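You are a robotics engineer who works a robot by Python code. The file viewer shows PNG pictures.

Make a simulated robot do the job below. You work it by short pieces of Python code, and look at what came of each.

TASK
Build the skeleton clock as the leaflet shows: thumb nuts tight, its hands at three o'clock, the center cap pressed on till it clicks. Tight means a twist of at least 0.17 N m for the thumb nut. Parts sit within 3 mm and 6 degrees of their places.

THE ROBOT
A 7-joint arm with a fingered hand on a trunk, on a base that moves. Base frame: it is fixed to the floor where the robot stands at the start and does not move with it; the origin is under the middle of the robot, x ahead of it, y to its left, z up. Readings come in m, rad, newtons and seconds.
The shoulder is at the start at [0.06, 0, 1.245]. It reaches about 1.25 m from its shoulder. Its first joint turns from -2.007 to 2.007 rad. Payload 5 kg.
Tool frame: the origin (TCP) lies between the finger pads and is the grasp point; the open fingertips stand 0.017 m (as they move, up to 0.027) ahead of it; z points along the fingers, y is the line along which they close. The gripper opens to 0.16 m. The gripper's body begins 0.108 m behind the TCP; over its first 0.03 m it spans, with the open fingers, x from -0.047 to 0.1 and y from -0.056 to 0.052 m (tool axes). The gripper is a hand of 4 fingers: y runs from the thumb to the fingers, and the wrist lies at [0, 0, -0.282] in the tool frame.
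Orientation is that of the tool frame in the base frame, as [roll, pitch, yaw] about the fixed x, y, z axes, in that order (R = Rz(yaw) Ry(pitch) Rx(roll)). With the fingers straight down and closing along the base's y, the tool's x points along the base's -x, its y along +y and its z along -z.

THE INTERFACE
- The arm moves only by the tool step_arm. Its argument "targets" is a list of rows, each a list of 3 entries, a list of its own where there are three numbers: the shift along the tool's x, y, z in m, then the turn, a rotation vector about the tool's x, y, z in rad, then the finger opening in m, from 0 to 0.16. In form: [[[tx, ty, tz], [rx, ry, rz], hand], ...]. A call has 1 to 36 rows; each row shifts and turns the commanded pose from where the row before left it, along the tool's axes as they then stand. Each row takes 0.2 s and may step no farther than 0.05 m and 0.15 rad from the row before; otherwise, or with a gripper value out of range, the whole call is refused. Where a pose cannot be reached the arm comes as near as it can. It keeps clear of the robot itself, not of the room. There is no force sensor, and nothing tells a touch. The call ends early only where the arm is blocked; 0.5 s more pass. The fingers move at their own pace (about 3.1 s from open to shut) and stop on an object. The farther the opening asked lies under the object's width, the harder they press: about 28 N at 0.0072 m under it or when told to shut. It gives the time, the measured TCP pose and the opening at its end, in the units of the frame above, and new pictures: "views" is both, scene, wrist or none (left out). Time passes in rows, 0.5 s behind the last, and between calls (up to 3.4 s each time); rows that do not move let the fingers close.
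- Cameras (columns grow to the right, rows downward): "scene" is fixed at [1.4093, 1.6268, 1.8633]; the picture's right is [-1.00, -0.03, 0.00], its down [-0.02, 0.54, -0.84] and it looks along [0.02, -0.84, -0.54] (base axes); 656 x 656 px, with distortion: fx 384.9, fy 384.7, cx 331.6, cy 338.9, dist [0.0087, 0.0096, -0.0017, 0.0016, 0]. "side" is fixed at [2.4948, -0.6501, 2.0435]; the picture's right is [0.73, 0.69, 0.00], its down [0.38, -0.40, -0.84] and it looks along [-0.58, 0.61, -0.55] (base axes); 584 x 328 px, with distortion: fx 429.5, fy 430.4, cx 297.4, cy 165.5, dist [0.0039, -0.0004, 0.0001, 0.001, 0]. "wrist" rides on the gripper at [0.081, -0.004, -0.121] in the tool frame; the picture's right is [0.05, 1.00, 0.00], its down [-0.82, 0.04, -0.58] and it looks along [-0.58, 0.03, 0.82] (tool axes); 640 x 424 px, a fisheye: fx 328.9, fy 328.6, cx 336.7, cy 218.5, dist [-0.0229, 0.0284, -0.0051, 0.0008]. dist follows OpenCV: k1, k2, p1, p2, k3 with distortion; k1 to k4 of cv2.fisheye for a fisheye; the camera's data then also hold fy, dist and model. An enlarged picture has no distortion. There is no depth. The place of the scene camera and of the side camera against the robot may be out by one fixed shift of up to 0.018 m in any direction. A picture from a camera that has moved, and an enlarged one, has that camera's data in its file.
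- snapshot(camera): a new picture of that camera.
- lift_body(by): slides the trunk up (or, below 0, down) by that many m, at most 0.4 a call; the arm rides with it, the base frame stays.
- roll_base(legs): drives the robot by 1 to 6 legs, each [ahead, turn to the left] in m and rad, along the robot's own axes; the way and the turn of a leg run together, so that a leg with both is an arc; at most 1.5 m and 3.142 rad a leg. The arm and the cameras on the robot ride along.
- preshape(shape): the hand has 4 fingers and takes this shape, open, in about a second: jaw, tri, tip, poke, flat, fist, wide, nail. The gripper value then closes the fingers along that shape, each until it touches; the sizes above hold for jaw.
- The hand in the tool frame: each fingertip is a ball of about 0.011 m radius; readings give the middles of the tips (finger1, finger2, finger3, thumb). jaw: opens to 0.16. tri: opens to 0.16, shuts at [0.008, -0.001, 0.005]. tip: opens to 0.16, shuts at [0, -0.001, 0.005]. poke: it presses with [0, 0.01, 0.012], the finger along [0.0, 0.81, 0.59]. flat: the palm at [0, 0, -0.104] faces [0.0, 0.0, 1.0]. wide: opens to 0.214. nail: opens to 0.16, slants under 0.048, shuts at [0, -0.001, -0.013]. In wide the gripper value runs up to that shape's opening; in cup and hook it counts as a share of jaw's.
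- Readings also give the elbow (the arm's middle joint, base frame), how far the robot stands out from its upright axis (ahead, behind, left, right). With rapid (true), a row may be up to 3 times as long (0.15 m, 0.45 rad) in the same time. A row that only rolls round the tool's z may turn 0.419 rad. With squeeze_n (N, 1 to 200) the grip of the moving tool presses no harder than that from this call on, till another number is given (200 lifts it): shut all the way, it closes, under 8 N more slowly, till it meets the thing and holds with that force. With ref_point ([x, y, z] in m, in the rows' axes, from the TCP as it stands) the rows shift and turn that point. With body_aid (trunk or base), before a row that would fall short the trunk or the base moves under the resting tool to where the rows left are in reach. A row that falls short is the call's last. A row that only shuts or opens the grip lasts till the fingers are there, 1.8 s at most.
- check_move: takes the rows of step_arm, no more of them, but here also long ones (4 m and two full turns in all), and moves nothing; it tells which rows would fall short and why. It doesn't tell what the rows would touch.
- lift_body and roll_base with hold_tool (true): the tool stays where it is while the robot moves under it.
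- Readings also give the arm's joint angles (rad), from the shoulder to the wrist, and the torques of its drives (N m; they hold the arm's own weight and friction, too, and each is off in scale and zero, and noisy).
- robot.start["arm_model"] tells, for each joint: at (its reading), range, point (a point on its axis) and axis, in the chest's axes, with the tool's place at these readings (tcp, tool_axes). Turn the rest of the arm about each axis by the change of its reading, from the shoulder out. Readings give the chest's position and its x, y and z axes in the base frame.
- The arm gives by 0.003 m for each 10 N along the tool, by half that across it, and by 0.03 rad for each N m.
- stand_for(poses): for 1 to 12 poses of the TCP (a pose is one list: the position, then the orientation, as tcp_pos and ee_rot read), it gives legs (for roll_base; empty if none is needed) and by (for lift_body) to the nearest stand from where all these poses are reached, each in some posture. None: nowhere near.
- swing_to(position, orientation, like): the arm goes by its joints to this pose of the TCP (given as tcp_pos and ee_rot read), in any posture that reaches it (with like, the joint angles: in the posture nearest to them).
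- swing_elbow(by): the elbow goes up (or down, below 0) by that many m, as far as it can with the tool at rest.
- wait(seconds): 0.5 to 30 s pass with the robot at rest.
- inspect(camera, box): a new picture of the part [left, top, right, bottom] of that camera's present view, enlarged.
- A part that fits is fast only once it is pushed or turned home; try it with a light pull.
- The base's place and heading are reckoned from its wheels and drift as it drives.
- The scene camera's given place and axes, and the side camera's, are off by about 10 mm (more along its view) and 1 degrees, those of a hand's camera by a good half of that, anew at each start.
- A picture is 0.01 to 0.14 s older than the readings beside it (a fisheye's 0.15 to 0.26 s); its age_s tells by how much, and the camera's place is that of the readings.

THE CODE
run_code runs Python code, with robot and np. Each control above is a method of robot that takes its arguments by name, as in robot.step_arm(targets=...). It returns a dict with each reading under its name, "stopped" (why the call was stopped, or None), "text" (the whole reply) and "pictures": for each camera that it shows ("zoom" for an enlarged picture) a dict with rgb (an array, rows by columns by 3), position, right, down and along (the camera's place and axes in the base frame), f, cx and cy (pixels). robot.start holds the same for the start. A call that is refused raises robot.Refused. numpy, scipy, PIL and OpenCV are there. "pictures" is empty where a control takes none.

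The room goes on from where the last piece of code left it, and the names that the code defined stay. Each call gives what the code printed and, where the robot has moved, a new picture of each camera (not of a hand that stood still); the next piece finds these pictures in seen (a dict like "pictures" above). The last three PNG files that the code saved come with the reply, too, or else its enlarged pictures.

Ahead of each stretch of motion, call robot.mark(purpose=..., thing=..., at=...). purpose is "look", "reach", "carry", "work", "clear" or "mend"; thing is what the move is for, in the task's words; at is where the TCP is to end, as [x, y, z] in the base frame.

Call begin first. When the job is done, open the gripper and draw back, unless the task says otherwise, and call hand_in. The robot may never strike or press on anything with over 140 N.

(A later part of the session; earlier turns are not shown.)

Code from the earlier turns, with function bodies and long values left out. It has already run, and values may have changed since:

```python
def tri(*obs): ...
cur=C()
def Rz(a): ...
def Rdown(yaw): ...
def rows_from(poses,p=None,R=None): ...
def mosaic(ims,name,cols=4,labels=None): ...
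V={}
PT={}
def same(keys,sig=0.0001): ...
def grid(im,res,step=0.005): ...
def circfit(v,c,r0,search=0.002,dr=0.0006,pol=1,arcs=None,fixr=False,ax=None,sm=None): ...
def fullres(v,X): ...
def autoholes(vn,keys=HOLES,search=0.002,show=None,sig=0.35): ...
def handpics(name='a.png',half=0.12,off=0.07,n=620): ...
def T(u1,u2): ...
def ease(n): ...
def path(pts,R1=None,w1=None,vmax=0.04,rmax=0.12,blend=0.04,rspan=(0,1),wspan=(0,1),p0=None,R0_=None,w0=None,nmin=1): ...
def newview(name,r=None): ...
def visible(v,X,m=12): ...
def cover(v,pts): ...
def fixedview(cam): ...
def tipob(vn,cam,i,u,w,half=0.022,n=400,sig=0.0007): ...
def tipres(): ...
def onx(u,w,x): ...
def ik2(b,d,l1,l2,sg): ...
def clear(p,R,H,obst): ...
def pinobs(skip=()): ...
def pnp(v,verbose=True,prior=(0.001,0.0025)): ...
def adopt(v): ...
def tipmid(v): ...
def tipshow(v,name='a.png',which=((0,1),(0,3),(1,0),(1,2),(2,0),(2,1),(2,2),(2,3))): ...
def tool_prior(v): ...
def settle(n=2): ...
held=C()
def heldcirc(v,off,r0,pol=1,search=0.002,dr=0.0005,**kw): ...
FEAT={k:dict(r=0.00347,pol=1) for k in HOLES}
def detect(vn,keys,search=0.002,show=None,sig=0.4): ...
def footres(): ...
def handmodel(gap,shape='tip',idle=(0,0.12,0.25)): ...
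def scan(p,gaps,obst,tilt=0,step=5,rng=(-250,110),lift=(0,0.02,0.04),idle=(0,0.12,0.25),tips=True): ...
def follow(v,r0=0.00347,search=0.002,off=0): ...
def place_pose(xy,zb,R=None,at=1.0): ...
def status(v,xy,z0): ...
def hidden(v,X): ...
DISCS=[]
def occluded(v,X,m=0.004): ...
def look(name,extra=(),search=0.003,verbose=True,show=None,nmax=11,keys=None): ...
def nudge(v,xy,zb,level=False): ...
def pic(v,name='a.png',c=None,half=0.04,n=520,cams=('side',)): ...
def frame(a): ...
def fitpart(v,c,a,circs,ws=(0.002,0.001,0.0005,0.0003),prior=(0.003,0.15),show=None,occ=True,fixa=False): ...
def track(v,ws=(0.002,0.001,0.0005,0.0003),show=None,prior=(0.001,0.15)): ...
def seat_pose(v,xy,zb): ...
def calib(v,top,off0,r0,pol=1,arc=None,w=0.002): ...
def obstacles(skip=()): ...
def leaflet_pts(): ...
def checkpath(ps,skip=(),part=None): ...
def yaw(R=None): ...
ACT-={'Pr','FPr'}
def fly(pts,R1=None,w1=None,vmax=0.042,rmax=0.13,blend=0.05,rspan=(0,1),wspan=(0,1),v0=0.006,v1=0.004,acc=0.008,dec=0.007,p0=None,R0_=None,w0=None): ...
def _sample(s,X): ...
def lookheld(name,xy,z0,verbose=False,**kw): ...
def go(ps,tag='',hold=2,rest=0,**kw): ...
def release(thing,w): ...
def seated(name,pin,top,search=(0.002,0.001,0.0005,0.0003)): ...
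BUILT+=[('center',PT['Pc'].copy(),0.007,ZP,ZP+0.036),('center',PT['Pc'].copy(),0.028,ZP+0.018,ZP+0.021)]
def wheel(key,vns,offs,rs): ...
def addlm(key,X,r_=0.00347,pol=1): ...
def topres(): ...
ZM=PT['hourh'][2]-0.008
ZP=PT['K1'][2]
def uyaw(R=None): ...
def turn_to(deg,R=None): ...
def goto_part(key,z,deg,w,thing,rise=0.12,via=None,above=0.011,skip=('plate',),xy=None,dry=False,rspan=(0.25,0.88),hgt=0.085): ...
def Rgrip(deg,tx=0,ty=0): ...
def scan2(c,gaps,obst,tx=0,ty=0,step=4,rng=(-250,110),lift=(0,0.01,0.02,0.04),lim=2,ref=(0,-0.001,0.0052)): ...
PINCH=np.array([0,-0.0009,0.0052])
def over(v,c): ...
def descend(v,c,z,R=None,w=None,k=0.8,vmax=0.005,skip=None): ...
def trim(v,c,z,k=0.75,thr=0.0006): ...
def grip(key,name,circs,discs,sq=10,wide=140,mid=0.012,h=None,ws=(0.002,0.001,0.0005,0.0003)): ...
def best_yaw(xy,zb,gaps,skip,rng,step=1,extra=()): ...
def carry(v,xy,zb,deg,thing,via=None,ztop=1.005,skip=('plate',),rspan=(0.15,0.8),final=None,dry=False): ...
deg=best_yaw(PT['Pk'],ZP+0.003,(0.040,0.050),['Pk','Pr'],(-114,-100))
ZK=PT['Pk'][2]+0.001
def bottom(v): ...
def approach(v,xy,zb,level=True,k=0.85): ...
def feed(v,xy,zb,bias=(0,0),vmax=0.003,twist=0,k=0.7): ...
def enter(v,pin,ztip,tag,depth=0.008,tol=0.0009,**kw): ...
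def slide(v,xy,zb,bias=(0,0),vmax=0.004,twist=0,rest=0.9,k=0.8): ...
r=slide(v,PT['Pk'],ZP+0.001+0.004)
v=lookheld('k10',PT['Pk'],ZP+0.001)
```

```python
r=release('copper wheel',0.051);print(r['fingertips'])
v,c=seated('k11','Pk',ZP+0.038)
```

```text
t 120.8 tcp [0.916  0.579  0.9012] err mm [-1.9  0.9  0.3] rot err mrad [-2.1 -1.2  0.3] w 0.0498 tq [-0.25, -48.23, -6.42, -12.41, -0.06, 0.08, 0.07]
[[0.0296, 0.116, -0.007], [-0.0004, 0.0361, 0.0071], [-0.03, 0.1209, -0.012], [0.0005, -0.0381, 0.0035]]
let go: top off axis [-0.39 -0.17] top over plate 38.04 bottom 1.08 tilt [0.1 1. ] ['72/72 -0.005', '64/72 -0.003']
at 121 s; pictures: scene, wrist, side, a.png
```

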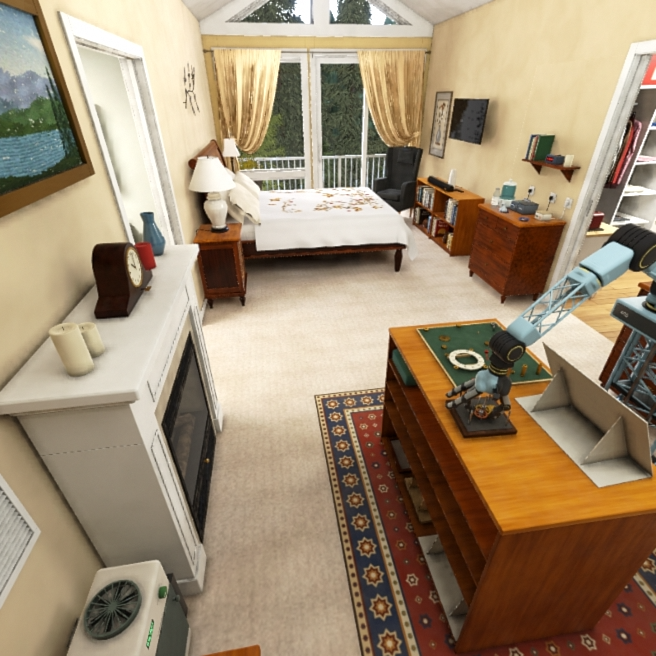

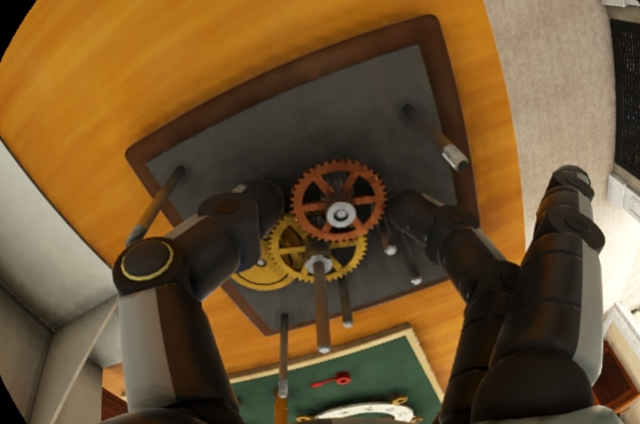

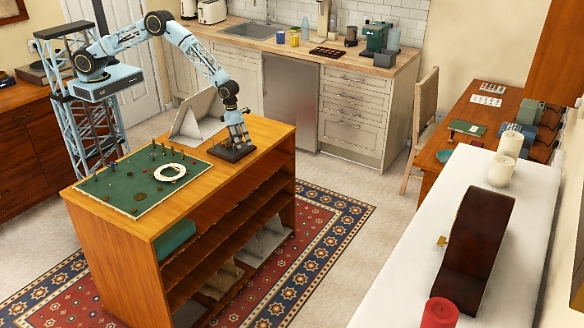

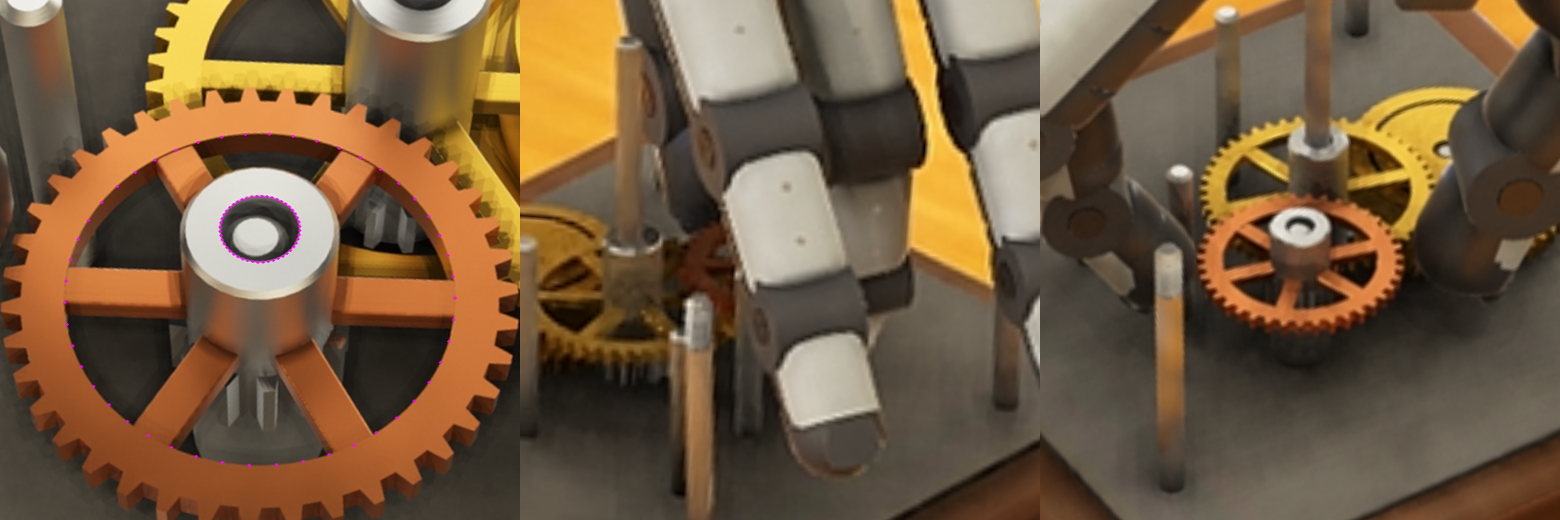

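```python
BUILT+=[('copper',PT['Pk'].copy(),0.007,ZP,ZP+0.038),('copper',PT['Pk'].copy(),0.024,ZP+0.025,ZP+0.028)];DISCS.append((np.r_[PT['Pk'][:2],ZP+0.028],0.024))
ACT-={'Pk','FPk'};addlm('Bcopper',c);FEAT['Bcopper']['pol']=0
for up_ in (0.003,0.006,0.009):
    for ty in (0,-0.12,0.12):
        print(up_,ty,end=' ');scan2([*PT['Pe'][:2],ZP+0.001+0.0325+up_],(0.027,0.038),obstacles(['Pk','Pr','Pe']),tx=-0.02,ty=ty,lim=1.0,step=3)
v=V['c0'];v.shoot if False else None
mosaic([V['c0'].virt(PT['escape']-[0,0,0.012],0.028,520),V['w3'].top(PT['escape']-[0,0,0.009],0.026,0.0001)],'a.png')
```

```text
0.003 0 [(-49, 0.0, 'Pb'), (-232, -1.1, 'Pb'), (-46, -1.1, 'Pb'), (-52, -1.5, 'center'), (-43, -2.0, 'Pb'), (-235, -2.4, 'P4')]
0.003 -0.12 [(-49, 0.0, 'center'), (-46, 0.0, 'Pb'), (-43, -1.1, 'Pb'), (-235, -1.2, 'center'), (-52, -1.6, 'center'), (-22, -2.5, 'P11')]
0.003 0.12 [(-232, -0.1, 'P4'), (-49, -1.3, 'Pb'), (-52, -1.4, 'center'), (-229, -1.7, 'Pb'), (-34, -2.0, 'Pb'), (-46, -2.1, 'Pb')]
0.006 0 [(-49, 0.7, 'center'), (-46, -0.0, 'Pb'), (-232, -0.3, 'Pb'), (-13, -0.3, 'copper'), (-10, -0.3, 'copper'), (-196, -0.6, 'copper')]
0.006 -0.12 [(-46, 0.9, 'Pb'), (-49, 0.6, 'center'), (-16, -0.1, 'copper'), (-43, -0.2, 'Pb'), (-13, -0.2, 'copper'), (-10, -0.3, 'copper')]
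0.006 0.12 [(-232, 0.6, 'P4'), (-49, -0.1, 'Pb'), (-10, -0.3, 'copper'), (-199, -0.4, 'copper'), (-196, -0.7, 'copper'), (-52, -0.7, 'center')]
0.009 0 [(-196, 1.9, 'P11'), (-193, 2.2, 'copper'), (-190, 2.1, 'copper'), (-187, 1.3, 'Pa'), (-49, 1.9, 'center'), (-13, 1.6, 'P11')]
0.009 -0.12 [(-190, 2.0, 'P11'), (-187, 1.4, 'Pa'), (-49, 1.4, 'Pc'), (-46, 1.7, 'Pb'), (-16, 2.0, 'P11'), (-13, 2.2, 'Pa')]
0.009 0.12 [(-232, 1.4, 'P4'), (-199, 1.4, 'Pb'), (-196, 2.3, 'copper'), (-193, 2.2, 'copper'), (-190, 2.1, 'copper'), (-187, 1.2, 'Pa'), (-49, 1.1, 'Pb')]
at 121 s; pictures: a.png
```

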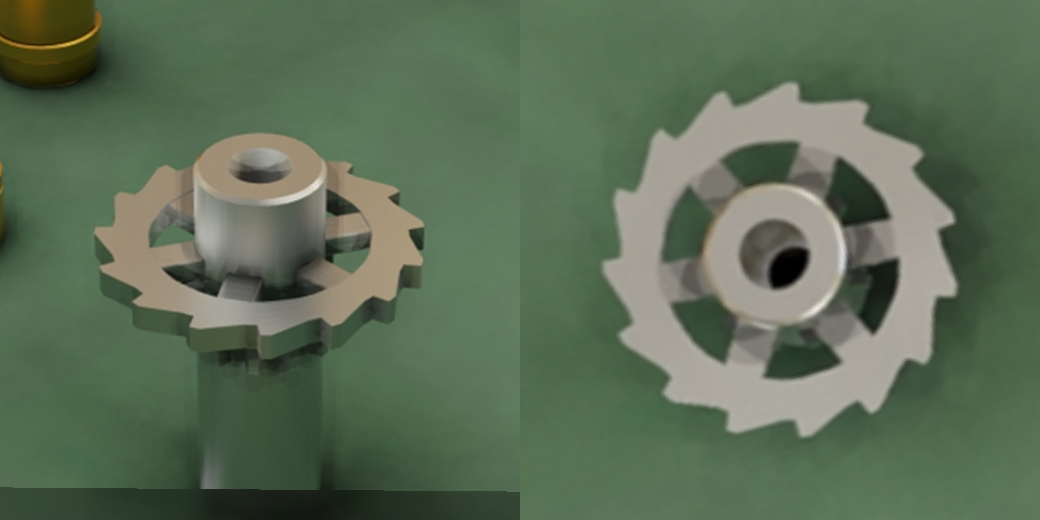

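```python
def goto_part(key,zb,deg,w,thing,rise=0.13,via=None,above=0.016,skip=('plate',),xy=None,dry=False,rspan=(0.25,0.88),hgt=0.085,tx=0,ty=0):
    R=Rgrip(deg,tx,ty);g=np.r_[PT[key][:2] if xy is None else xy,zb]-R@PINCH;top=max(cur.p[2]+rise,1.01) if rise else cur.p[2]+0.05
    via=[[0.85,0.36,min(top,1.02)]] if via is None else via
    ps=fly([np.r_[cur.p[:2],top]]+via+[g+[0,0,max(hgt,above+0.05)],g+[0,0,above]],turn_to(deg,R),w,rspan=rspan,wspan=(0.25,0.6),v0=0.005)
    checkpath(ps,skip=skip);txt=robot.check_move(targets=rows_from(ps[:36]))['text'].split('\n')[0];print(txt)
    if dry or 'every row' not in txt: return None
    robot.mark(purpose='reach',thing=thing,at=list(g))
    r=go(ps,'to '+key,hold=0,rest=1.3);print(r['joint angles']);return r
zb=PT['escape'][2]-0.009-0.0021
scan2([*PT['escape'][:2],zb],(0.03,0.046),obstacles(['escape']),tx=-0.04,rng=(-120,0),step=6,lim=5)
adopt(V['k11'])
r=goto_part('escape',zb,-76,0.048,'escape wheel',tx=-0.04,above=0.014,hgt=0.11)
v=look('e0',extra=[PT['escape']],verbose=False);over(v,PT['escape'])
r=descend(v,PT['escape'],zb,Rgrip(-76,-0.04),0.044)
v=look('e1',extra=[PT['escape']],verbose=False);d=over(v,PT['escape']);pic(v,c=PT['escape']-[0,0,0.01],cams=('side','scene'))
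```

```text
[(-120, 10.4, 'dial'), (-114, 10.4, 'dial'), (-108, 10.4, 'dial'), (-102, 10.4, 'dial'), (-96, 10.4, 'dial'), (-90, 10.4, 'dial'), (-84, 10.4, 'dial'), (-78, 10.4, 'dial'), (-72, 10.4, 'dial'), (-66, 10.4, 'dial'), (-60, 6.5, 'p1'), (-18, 10.3, 'p2')]
rows 20 least clearance mm 1.7 P1 row 0 leaflet 67
every row is in reach
t 126.6 tcp [0.6938 0.2095 0.9016] err mm [-0.2 -0.2 -1.3] rot err mrad [-2.3  0.9 -5.1] w 0.0482 tq [-0.44, -33.98, -2.57, -6.31, 0.04, 0.13, 0.13]
[0.246, 0.681, -0.005, 2.162, 0.04, 0.269, -0.326]
part off the pinch (tool x,y) mm [-0.53  0.51] pinch over top 2.72 balls (read) over top [2.2 2.5] tilt [38.4  7.5]
t 128.9 tcp [0.6932 0.2092 0.89  ] err mm [-0.7 -0.6  1.1] rot err mrad [-1.6  2.1  3.9] w 0.0438 tq [-0.24, -34.32, -2.55, -6.1, 0.07, 0.11, 0.12]
part off the pinch (tool x,y) mm [0.14 1.12] pinch over top -9.82 balls (read) over top [-10.2 -10. ] tilt [38.5  7.7]
at 129 s; pictures: scene, wrist, side, a.png
```

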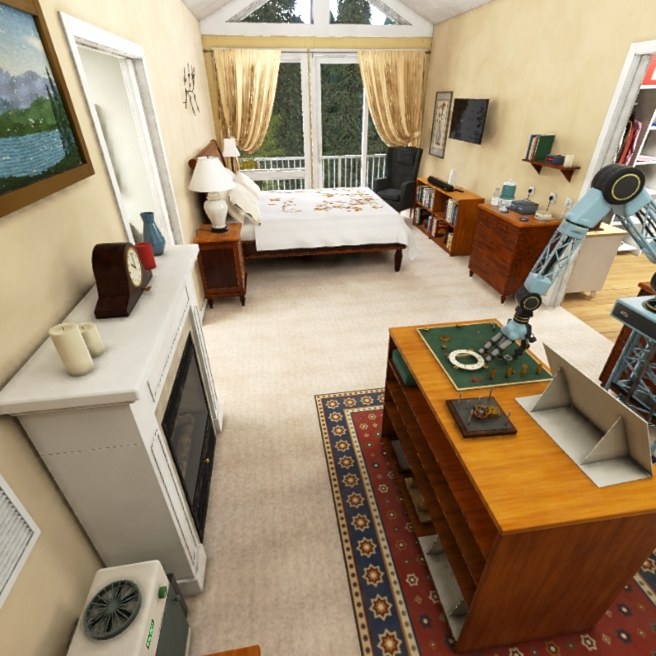

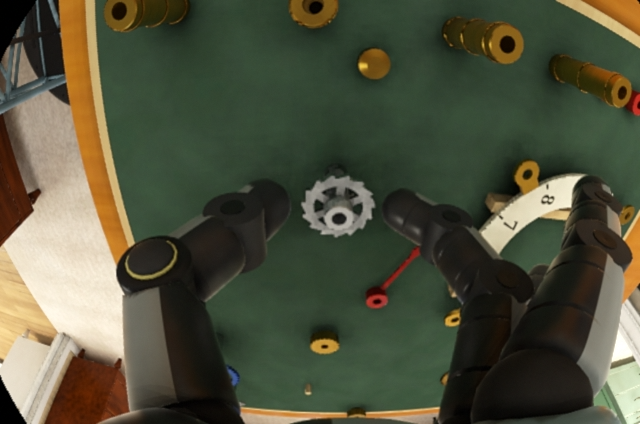

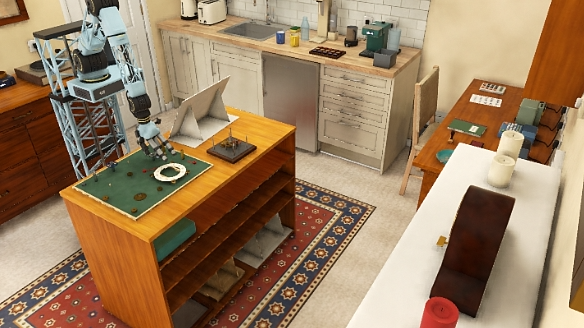

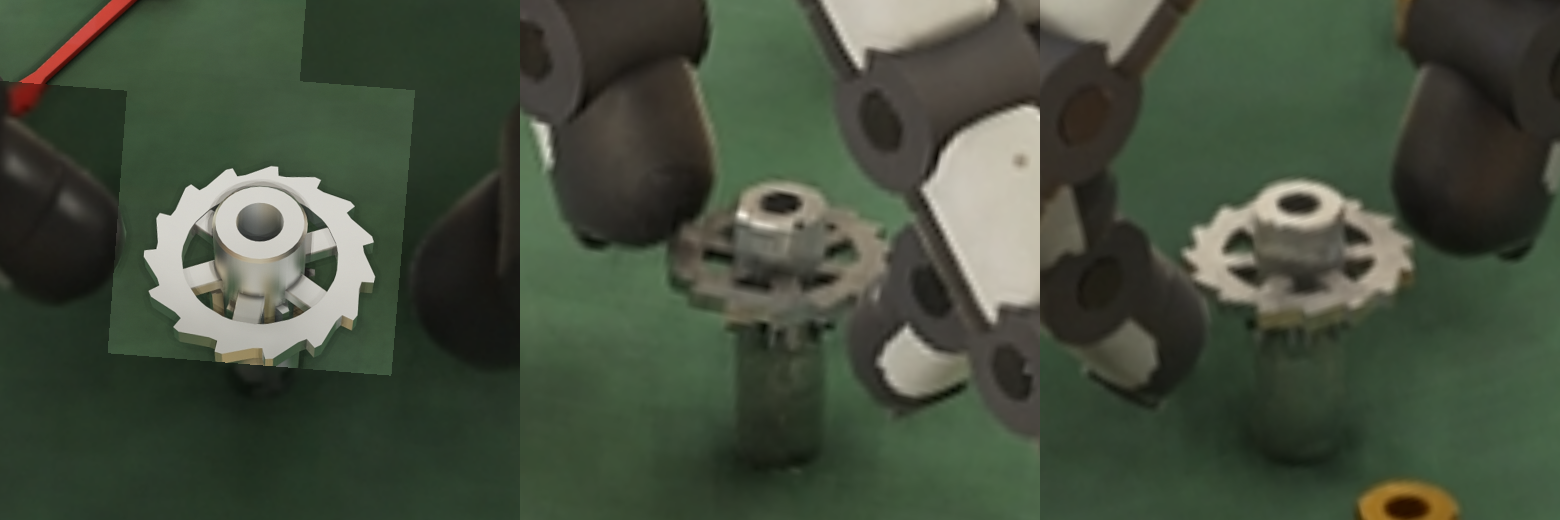

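```python
PINCH=np.array([0,-0.0006,0.0052])
trim(V['e1'],PT['escape'],zb)
v=grip('escape','e2',[(0,0.00348,0,None),(0.009,0.01195,0,None)],[(0,0.007),(0.009,0.018)],sq=7,wide=0,mid=0.009)
adopt(v);robot.mark(purpose='carry',thing='escape wheel',at=[*PT['Pe'][:2],ZP+0.04])
r=go(path([cur.p+[0,0,0.005]],vmax=0.003),'lift',hold=0,rest=1.0)
v=lookheld('e3',PT['escape'],ZM)
```

```text
t 129.9 tcp [0.6937 0.2092 0.8895] err mm [ 0.2 -0.3  0.6] rot err mrad [ 0.6  1.8 -0.1] w 0.0438 tq [-0.26, -34.68, -2.41, -5.99, 0.04, 0.11, 0.09]
t 132.0 tcp [0.6937 0.2092 0.8895] err mm [ 0.2 -0.3  0.6] rot err mrad [ 0.6  1.8 -0.1] w 0.0272 tq [-0.31, -34.58, -2.5, -5.82, 0.05, 0.15, 0.11]
[[0.0297, 0.1003, 0.0026], [-0.0002, 0.0243, 0.0074], [-0.0294, 0.1032, 0.0009], [0.0002, -0.0273, 0.0042]]
  held: moved [-0.99 -1.01 -0.07] turned mrad [-14.7 -15.6] ['72/72 -0.006', '53/72 -0.005']
bottom off axis mm [-0.25 -0.44] height over seat 0.04 tilt mrad [-11.5 -18.1]
  top in tool [-1.67 -0.51 -5.02]
t 133.7 tcp [0.6925 0.2112 0.8928] err mm [-0.4  1.1 -2. ] rot err mrad [ 0.2  0.7 -0.4] w 0.0271 tq [-0.28, -34.6, -2.35, -6.14, 0.04, 0.1, 0.1]
  held: moved [-0.04  0.04 -0.07] turned mrad [3.7 6.1] ['72/72 -0.005', '54/72 -0.003']
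bottom off axis mm [-0.46  0.1 ] height over seat 4.36 tilt mrad [ -7.1 -12.8]
  landmarks 5 top off axis [-0.76 -0.46]
at 134 s; pictures: scene, wrist, side, a.png
```

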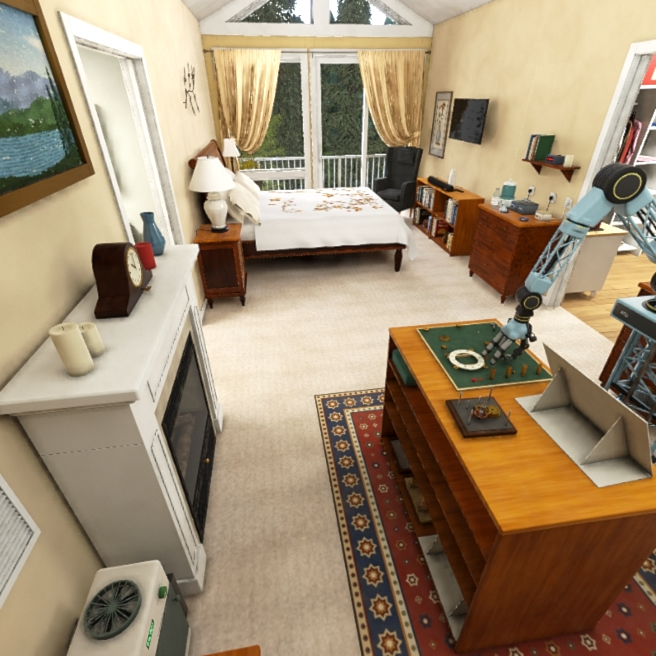

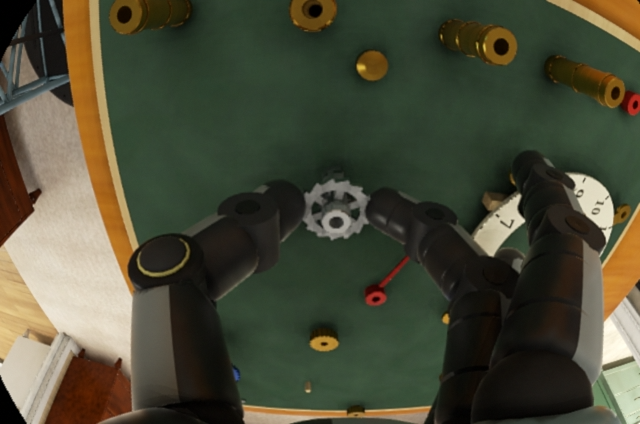

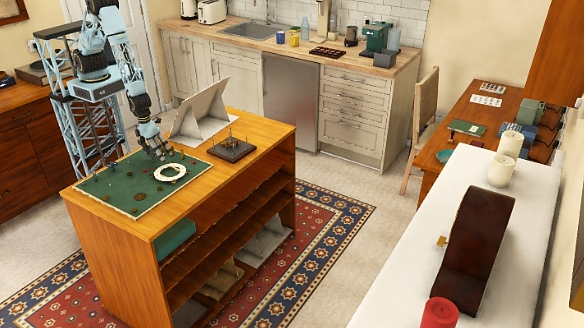

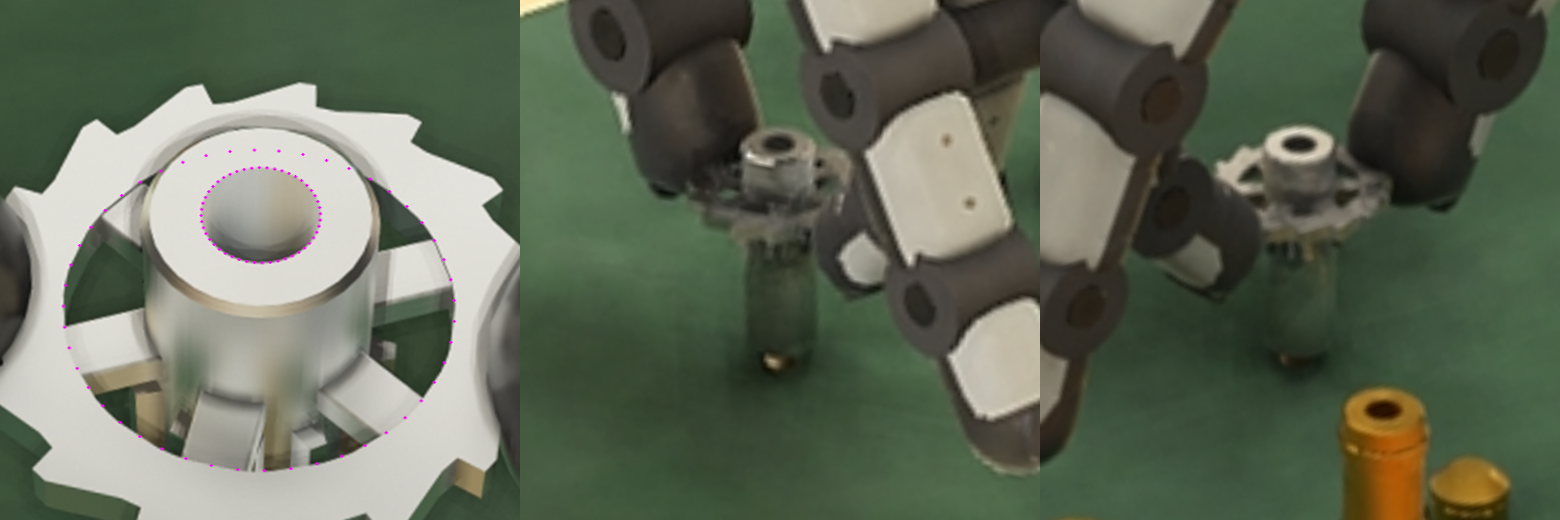

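```python
deg=best_yaw(PT['Pe'],ZP+0.001+0.007,(0.027,0.037),['Pk','Pr','Pe'],(-56,-6))
ZE=PT['Pe'][2]+0.001
r=carry(V['e3'],PT['Pe'],ZE+0.007,deg,'escape wheel',final=[*PT['Pe'][:2],ZP+0.045],via=[[0.86,0.36,1.015]],ztop=1.015)
v=lookheld('e4',PT['Pe'],ZE,verbose=True)
v=enter(v,'Pe',ZE,'e5')
```

```text
[(-46.0, 1.0, 'center'), (-16.0, 1.0, 'copper'), (-15.0, 1.0, 'copper'), (-14.0, 1.0, 'copper'), (-13.0, 1.0, 'copper')]
rows 21 least clearance mm 6.7 Pc row 20 leaflet 59
every row is in reach
t 139.6 tcp [0.9377 0.5561 0.9531] err mm [ 1.3 -0.2 -1.5] rot err mrad [-1.1  4.6 -0.6] w 0.027 tq [-0.22, -49.17, -0.71, -13.44, 0.02, 0.16, 0.11]
[-0.141, 1.007, 0.086, 1.223, -0.091, 0.895, -0.321]
e4 pnp {'Pc': 0.3, 'Pb': 0.4, 'TPc': 0.2, 'P11': 0.2, 'Bcopper': 0.2, 'TPb': 0.3, 'P4': 0.3, 'P1': 0.5} 
  true-read [ 0.5  0.3  0.9  0.1 -1.7  0.8] sd [0.06 0.06 0.11 1.19 1.15 0.71] 
  true [0.9377 0.5553 0.9547] true-cmd [ 1.34 -0.96  0.08 -0.58  3.75  0.21]
  held: moved [-0.76 -0.    0.39] turned mrad [-43.2   3.5] ['72/72 -0.005', '50/72 -0.002']
bottom off axis mm [ 0.34 -0.3 ] height over seat 6.74 tilt mrad [ 36.3 -28.1]
  landmarks 8 top off axis [ 1.9 -1.5]
t 141.9 tcp [0.9371 0.557  0.9483] err mm [ 1.   0.3 -2.1] rot err mrad [ 3.4 -7.  -0.2] w 0.027 tq [-0.2, -48.96, -0.99, -13.52, -0.05, 0.12, 0.1]
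  held: moved [ 0.07  0.01 -0.23] turned mrad [-10.3   0. ] ['72/72 -0.004', '49/72 -0.005']
bottom off axis mm [0.96 0.38] height over seat 2.15 tilt mrad [  1.1 -10.3]
  landmarks 8 top off axis [ 1.   -0.06]
t 143.9 tcp [0.9366 0.5563 0.949 ] err mm [ 0.4 -0.4 -0.4] rot err mrad [ 1.8  8.2 -0. ] w 0.027 tq [-0.11, -49.15, -1.59, -13.63, -0.04, 0.11, 0.09]
  held: moved [-0.05  0.    0.07] turned mrad [0.2 0.1] ['72/72 -0.004', '49/72 -0.003']
bottom off axis mm [-0.42  0.2 ] height over seat 1.37 tilt mrad [ 8.3 -1.2]
  landmarks 7 top off axis [-0.07  0.15]
t 146.1 tcp [0.9357 0.5567 0.9399] err mm [-0.5  0.   0.2] rot err mrad [-1.7  2.   1.7] w 0.027 tq [-0.05, -49.32, -1.5, -13.35, 0.0, 0.13, 0.08]
  held: moved [ 0.05 -0.02 -0.02] turned mrad [ 4.9 -3.4] ['72/72 -0.004', '50/72 -0.002']
bottom off axis mm [-0.38 -0.33] height over seat -7.28 tilt mrad [ 2.4 -0.4]
  landmarks 8 top off axis [-0.27 -0.35]
at 146 s; pictures: scene, wrist, side, a.png
```

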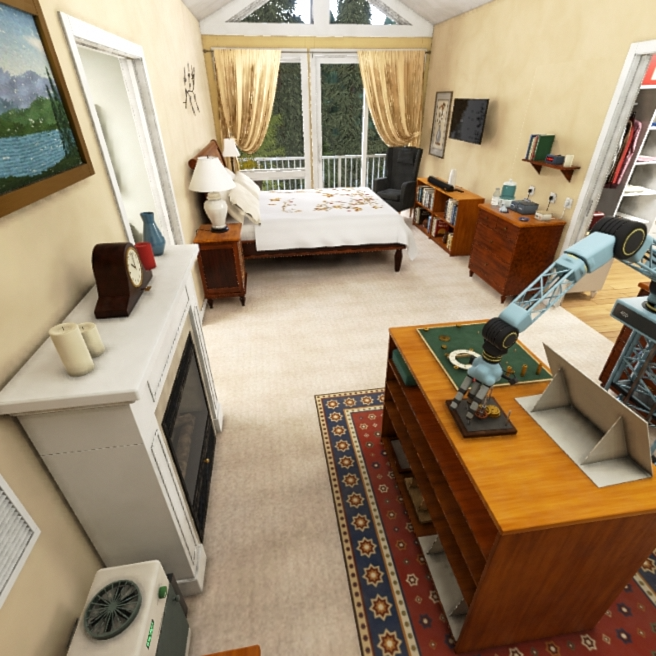

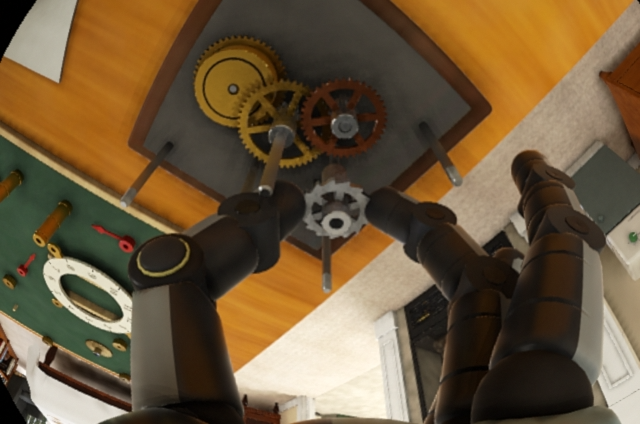

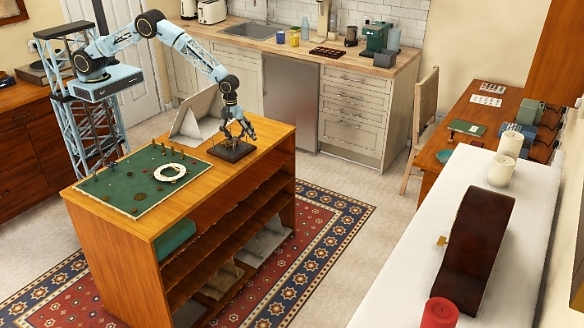

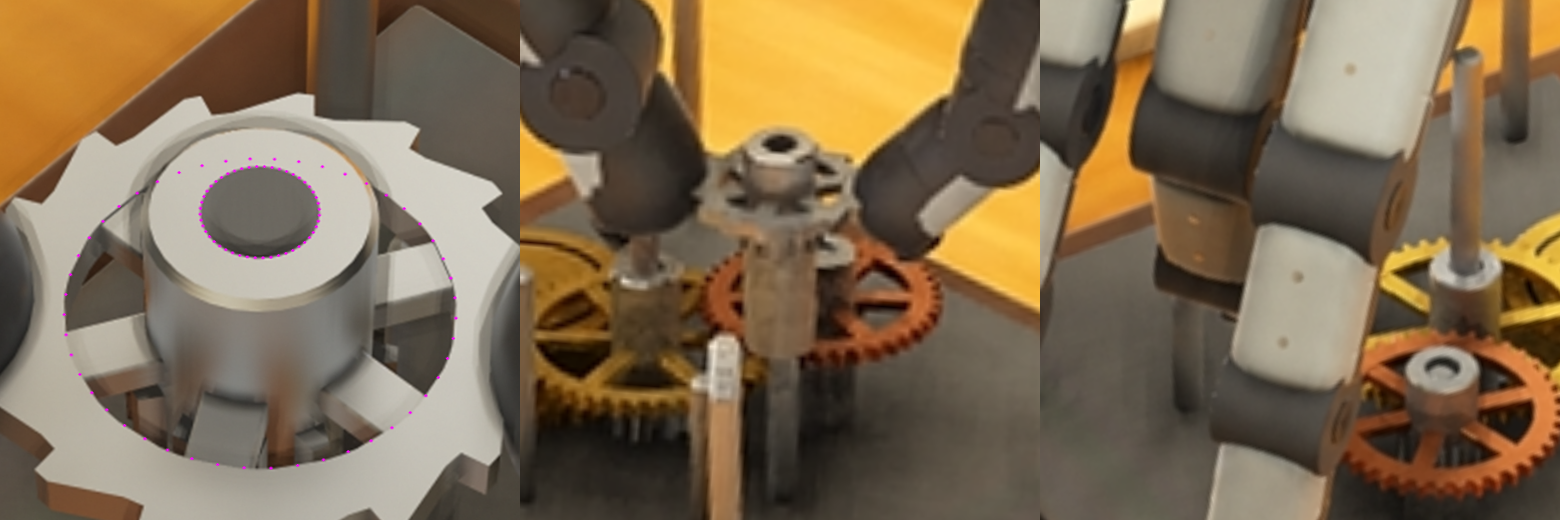

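```python
def room(v,pin,skip,gaps,hs=(0.001,0.003,0.005,0.007,0.009,0.012,0.016),z0=None,dys=(0,)):
    z0=ZP+0.001 if z0 is None else z0
    for dy in dys:
        R=Rz(np.radians(dy))@v.tR;out=[]
        for h_ in hs:
            p=np.r_[PT[pin][:2],z0+h_+held.h]-R@held.c
            b=min(clear(p,R,handmodel(g_)[0],obstacles(skip)) for g_ in gaps);out.append((round(h_*1e3),round(float(b[0])*1e3,1),b[1]))
        print(dy,out)
room(v,'Pe',['Pk','Pr','Pe'],(0.027,0.037),dys=(-2,0,2))
```

```text
-2 [(1, -1.3, 'center'), (3, -1.2, 'center'), (5, -0.8, 'center'), (7, -0.2, 'center'), (9, 0.7, 'center'), (12, 1.7, 'Pc'), (16, 1.7, 'Pc')]
0 [(1, -0.2, 'center'), (3, -0.1, 'center'), (5, 0.2, 'center'), (7, 0.8, 'center'), (9, 1.6, 'center'), (12, 2.9, 'Pc'), (16, 2.9, 'Pc')]
2 [(1, -1.0, 'Pb'), (3, -0.4, 'Pb'), (5, 0.3, 'Pb'), (7, 0.9, 'Pb'), (9, 1.6, 'Pb'), (12, 2.5, 'P11'), (16, 3.3, 'P11')]
at 146 s; pictures: none, as the robot has not moved
```

```python
r=slide(v,PT['Pe'],ZP+0.001+0.0055)
v=lookheld('e6',PT['Pe'],ZP+0.001);print(r['fingertips'])
if abs(bottom(v)[2]-ZP-0.0065)<0.002 and np.linalg.norm((bottom(v)-PT['Pe'])[:2])<0.001:
    r=release('escape wheel',0.038);v,c=seated('e7','Pe',ZP+0.044)
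```

```text
t 149.5 tcp [0.9361 0.5566 0.9113] err mm [0.1 0.1 0.2] rot err mrad [-2.1  2.   1.6] w 0.0269 tq [-0.37, -49.7, -1.45, -13.15, -0.03, 0.07, 0.1]
  held: moved [-0.47 -0.05  0.24] turned mrad [-14.5  11.8] ['72/72 -0.005', '51/72 +0.001']
bottom off axis mm [-0.28  0.49] height over seat 4.82 tilt mrad [21.2 -2.6]
  landmarks 10 top off axis [0.63 0.38]
[[0.03, 0.0952, 0.0045], [0.0007, 0.023, 0.0067], [-0.0303, 0.1035, 0.0017], [0.0002, -0.0273, 0.0042]]
t 151.5 tcp [0.9361 0.5566 0.9114] err mm [0.1 0.1 0.3] rot err mrad [-0.   1.3  1.8] w 0.0389 tq [-0.18, -49.09, -1.6, -12.99, -0.03, 0.14, 0.04]
let go: top off axis [-0.33  0.03] top over plate 43.93 bottom 1.03 tilt [-0.7  0.9] ['72/72 +0.002', '50/72 +0.003']
at 151 s; pictures: scene, wrist, side, a.png
```

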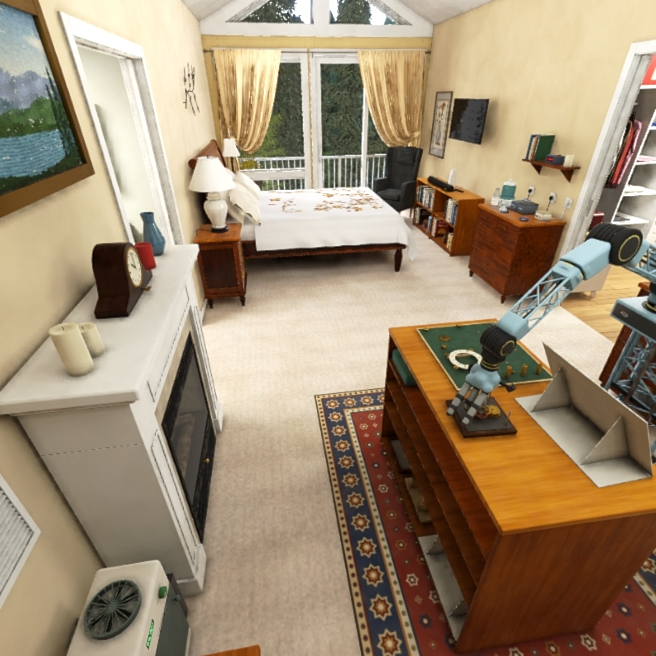

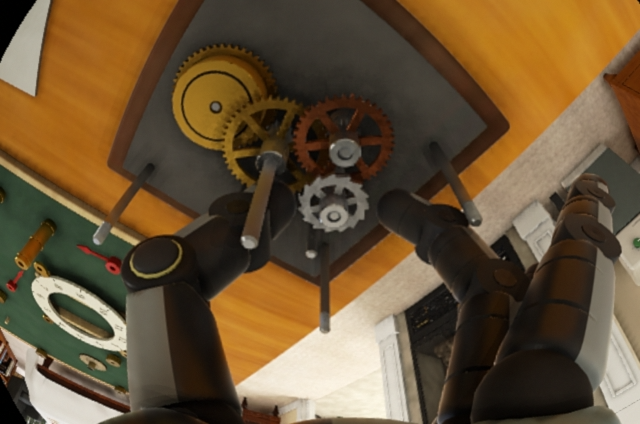

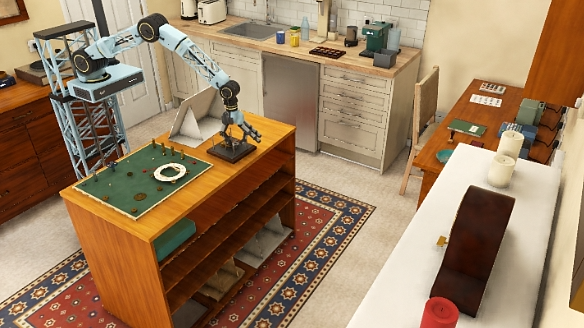

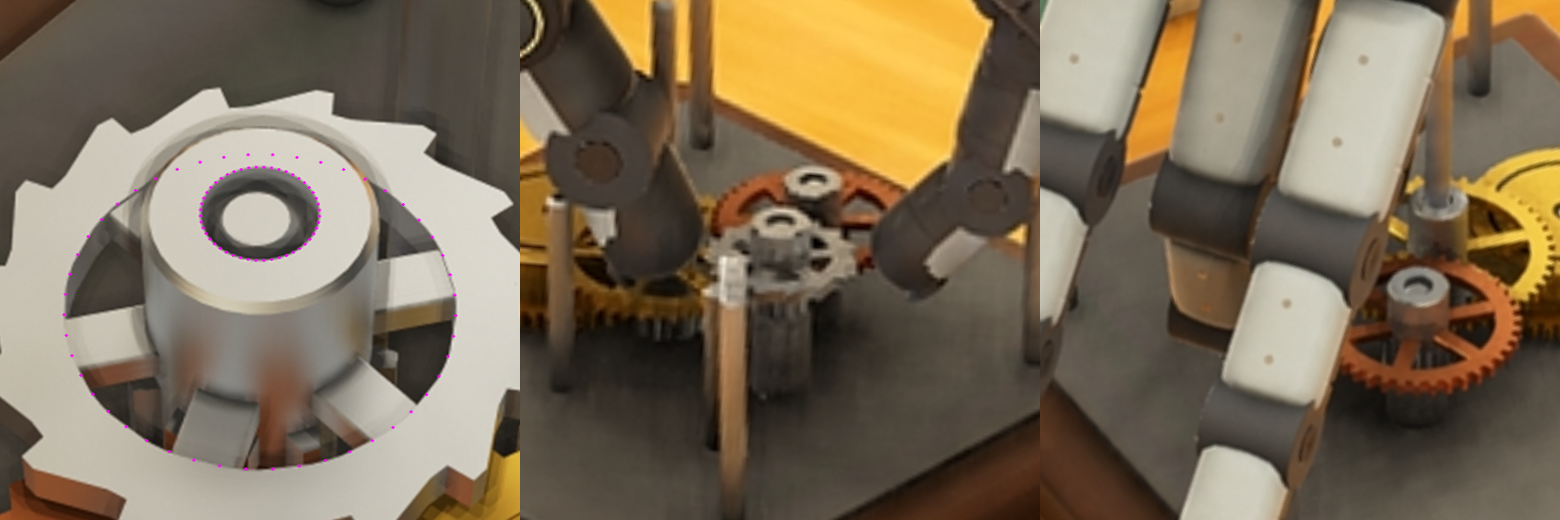

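```python
BUILT+=[('escape',PT['Pe'].copy(),0.007,ZP,ZP+0.044),('escape',PT['Pe'].copy(),0.017,ZP+0.032,ZP+0.035)];DISCS.append((np.r_[PT['Pe'][:2],ZP+0.035],0.018))
ACT-={'Pe','FPe'};addlm('Bescape',c);FEAT['Bescape']['pol']=0
A_=PT['anchor'];print(A_,A_[2]-ZM)
vs_=[k for k,v in V.items() if v.cam=='wrist' and fullres(v,A_)>0];print([(k,round(fullres(V[k],A_)/np.linalg.norm(A_-V[k].p))) for k in vs_])
fs,fd=fixedview('scene'),fixedview('side');fs.shoot(A_);fd.shoot(A_)
AV=[V['w0'].virt(A_-[0,0,0.008],0.036,600),V['w7'].virt(A_-[0,0,0.008],0.036,600),V['c0'].virt(A_-[0,0,0.008],0.036,600),fs.virt(A_-[0,0,0.008],0.036,600),fd.virt(A_-[0,0,0.008],0.036,600),V['w4'].virt(A_-[0,0,0.008],0.036,600)]
mosaic(AV,'a.png',3)
```

```text
[ 0.6582 -0.0777  0.8948] 0.042893185366726816
[('w0', 2891), ('w1', 2271), ('w3', 1866), ('w4', 1756), ('w7', 1974), ('k0', 9009), ('k1', 9072), ('k2', 9100), ('k3', 9045), ('k4', 9535), ('k5', 9878), ('k6', 9885), ('k7', 9805), ('e0', 3821)]
at 151 s; pictures: a.png
```

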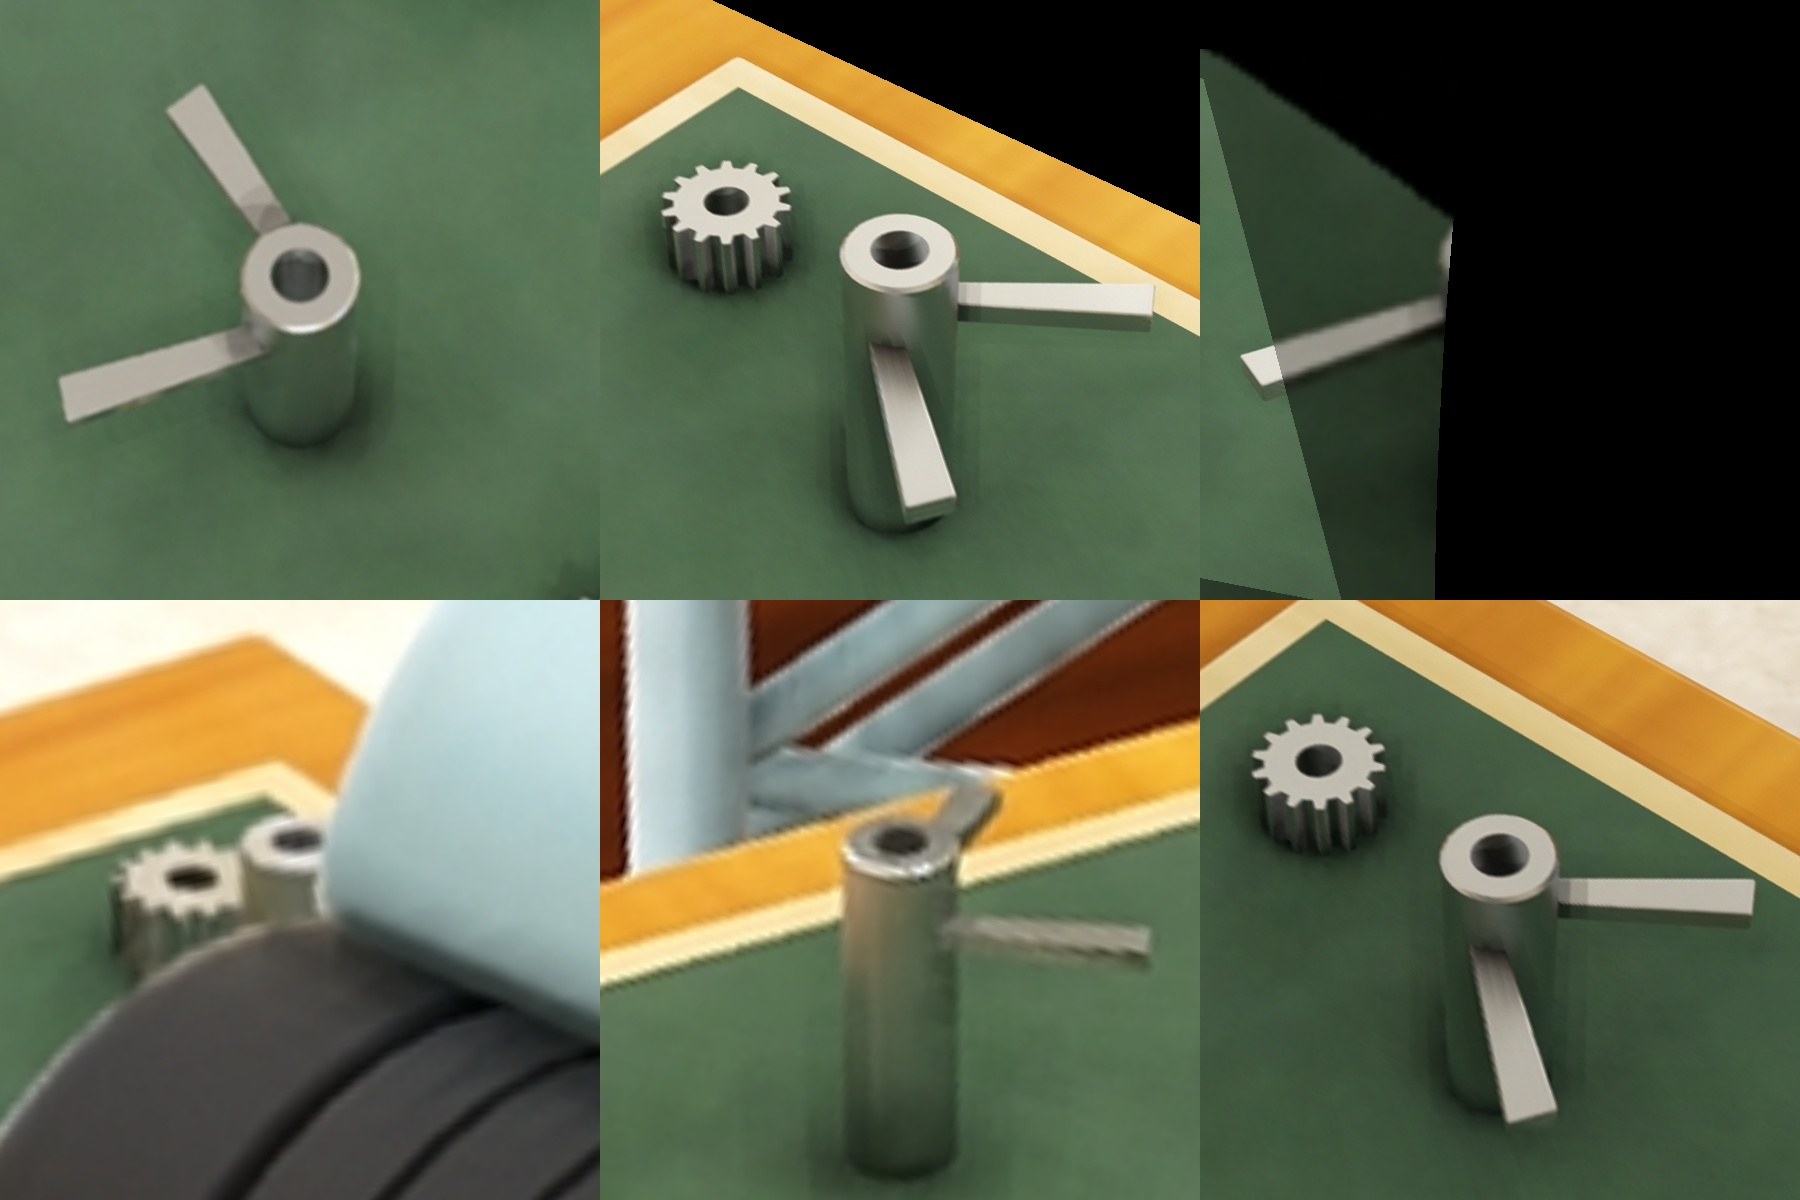

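```python
E=[tri((AV[0],*a_),(AV[1],*b_)) for a_,b_ in (((203,85),(303,506)),((167,108),(355,495)),((59,378),(551,316)),((69,422),(553,286)))]
for X,e in E: d=(X-A_)*1e3;print(np.round(d,2),'r',round(np.hypot(*d[:2]),1),'deg',round(np.degrees(np.arctan2(d[1],d[0])),1),e)
angs=[np.degrees(np.arctan2(*((E[i][0]+E[i+1][0])/2-A_)[[1,0]])) for i in (0,2)];BIS0=np.mean(angs);HALF=(angs[1]-angs[0])/2
BIS1=np.degrees(np.arctan2(*(PT['Pe']-PT['Pa'])[[1,0]]));print(angs,BIS0,HALF,BIS1)
dA=A_[2]-np.mean([e[0][2] for e in E]);print('arm face under top',dA)
def arms(c,bis,top):
    return [('arm',np.array(c[:2])+r_*np.array([np.cos(np.radians(bis+s_*HALF)),np.sin(np.radians(bis+s_*HALF))]),0.0018+r_*0.03,top-dA-0.003,top-dA) for s_ in(-1,1) for r_ in np.arange(0.009,0.0285,0.003)]
res_=[]
for dep in (0.0015,0.003,0.016,0.019,0.022):
  for up_ in (0.002,0.006):
    best=[]
    for a_ in range(-250,110,5):
        R=Rgrip(a_,-0.04);top=ZP+0.001+0.043+up_;p=np.r_[PT['Pa'][:2],top-dep]-R@PINCH
        o1=obstacles(['Pk','Pr','Pe','Pa']);o2=arms(PT['Pa'],BIS1,top);o3=arms(PT['Pa'],BIS1,top-up_)
        b=min([clear(p+[0,0,l],R,handmodel(0.010)[0],o1) for l in(0,0.01,0.02)]+[clear(p,R,handmodel(0.010)[0],o2)]+[clear(p+[0,0,l],R,handmodel(0.024)[0],o1+o3) for l in(0,0.005,0.01,0.015,0.02)])
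        best.append((a_,round(float(b[0])*1e3,1),b[1]))
    print(dep,up_,sorted(best,key=lambda t:-t[1])[:4])
```

```text
[18.87 24.82 -9.18] r 31.2 deg 52.8 [0.0001, 0.0001]
[13.75 27.09 -8.96] r 30.4 deg 63.1 [0.0001, 0.0001]
[-22.78  19.85  -9.26] r 30.2 deg 138.9 [0.0, 0.0]
[-26.86  15.98  -9.48] r 31.3 deg 149.3 [0.0, 0.0]
[np.float64(57.85680521818094), np.float64(144.17959946185096)] 101.01820234001595 43.16139712183501 113.44546571262373
arm face under top 0.009219334088358844
0.0015 0.002 [(-60, 0.2, 'arm'), (-65, 0.1, 'Pb'), (-70, -0.6, 'Pb'), (-240, -0.7, 'Pb')]
0.0015 0.006 [(-65, 0.6, 'arm'), (-60, 0.2, 'arm'), (-245, 0.1, 'arm'), (-70, -0.2, 'arm')]
0.003 0.002 [(-65, -0.6, 'Pb'), (-60, -0.7, 'arm'), (-70, -1.3, 'Pb'), (-240, -1.6, 'arm')]
0.003 0.006 [(-65, -0.2, 'arm'), (-60, -0.7, 'arm'), (-245, -0.8, 'Pb'), (-70, -1.1, 'arm')]
0.016 0.002 [(-55, -2.3, 'arm'), (-50, -3.4, 'arm'), (-60, -4.0, 'Pb'), (-235, -4.5, 'arm')]
0.016 0.006 [(-55, -2.3, 'arm'), (-60, -2.8, 'Pb'), (-50, -3.4, 'arm'), (-235, -4.5, 'arm')]
0.019 0.002 [(-50, -2.0, 'arm'), (-55, -2.3, 'Pb'), (-45, -3.4, 'arm'), (-235, -3.6, 'arm')]
0.019 0.006 [(-55, -1.3, 'Pb'), (-50, -2.0, 'arm'), (-45, -3.4, 'arm'), (-235, -3.6, 'arm')]
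0.022 0.002 [(-50, -1.5, 'arm'), (-235, -2.7, 'arm'), (-55, -2.7, 'Pb'), (-45, -3.3, 'arm')]
0.022 0.006 [(-50, -1.5, 'arm'), (-55, -2.0, 'Pb'), (-235, -2.7, 'arm'), (-45, -3.3, 'arm')]
at 151 s; pictures: none, as the robot has not moved
```

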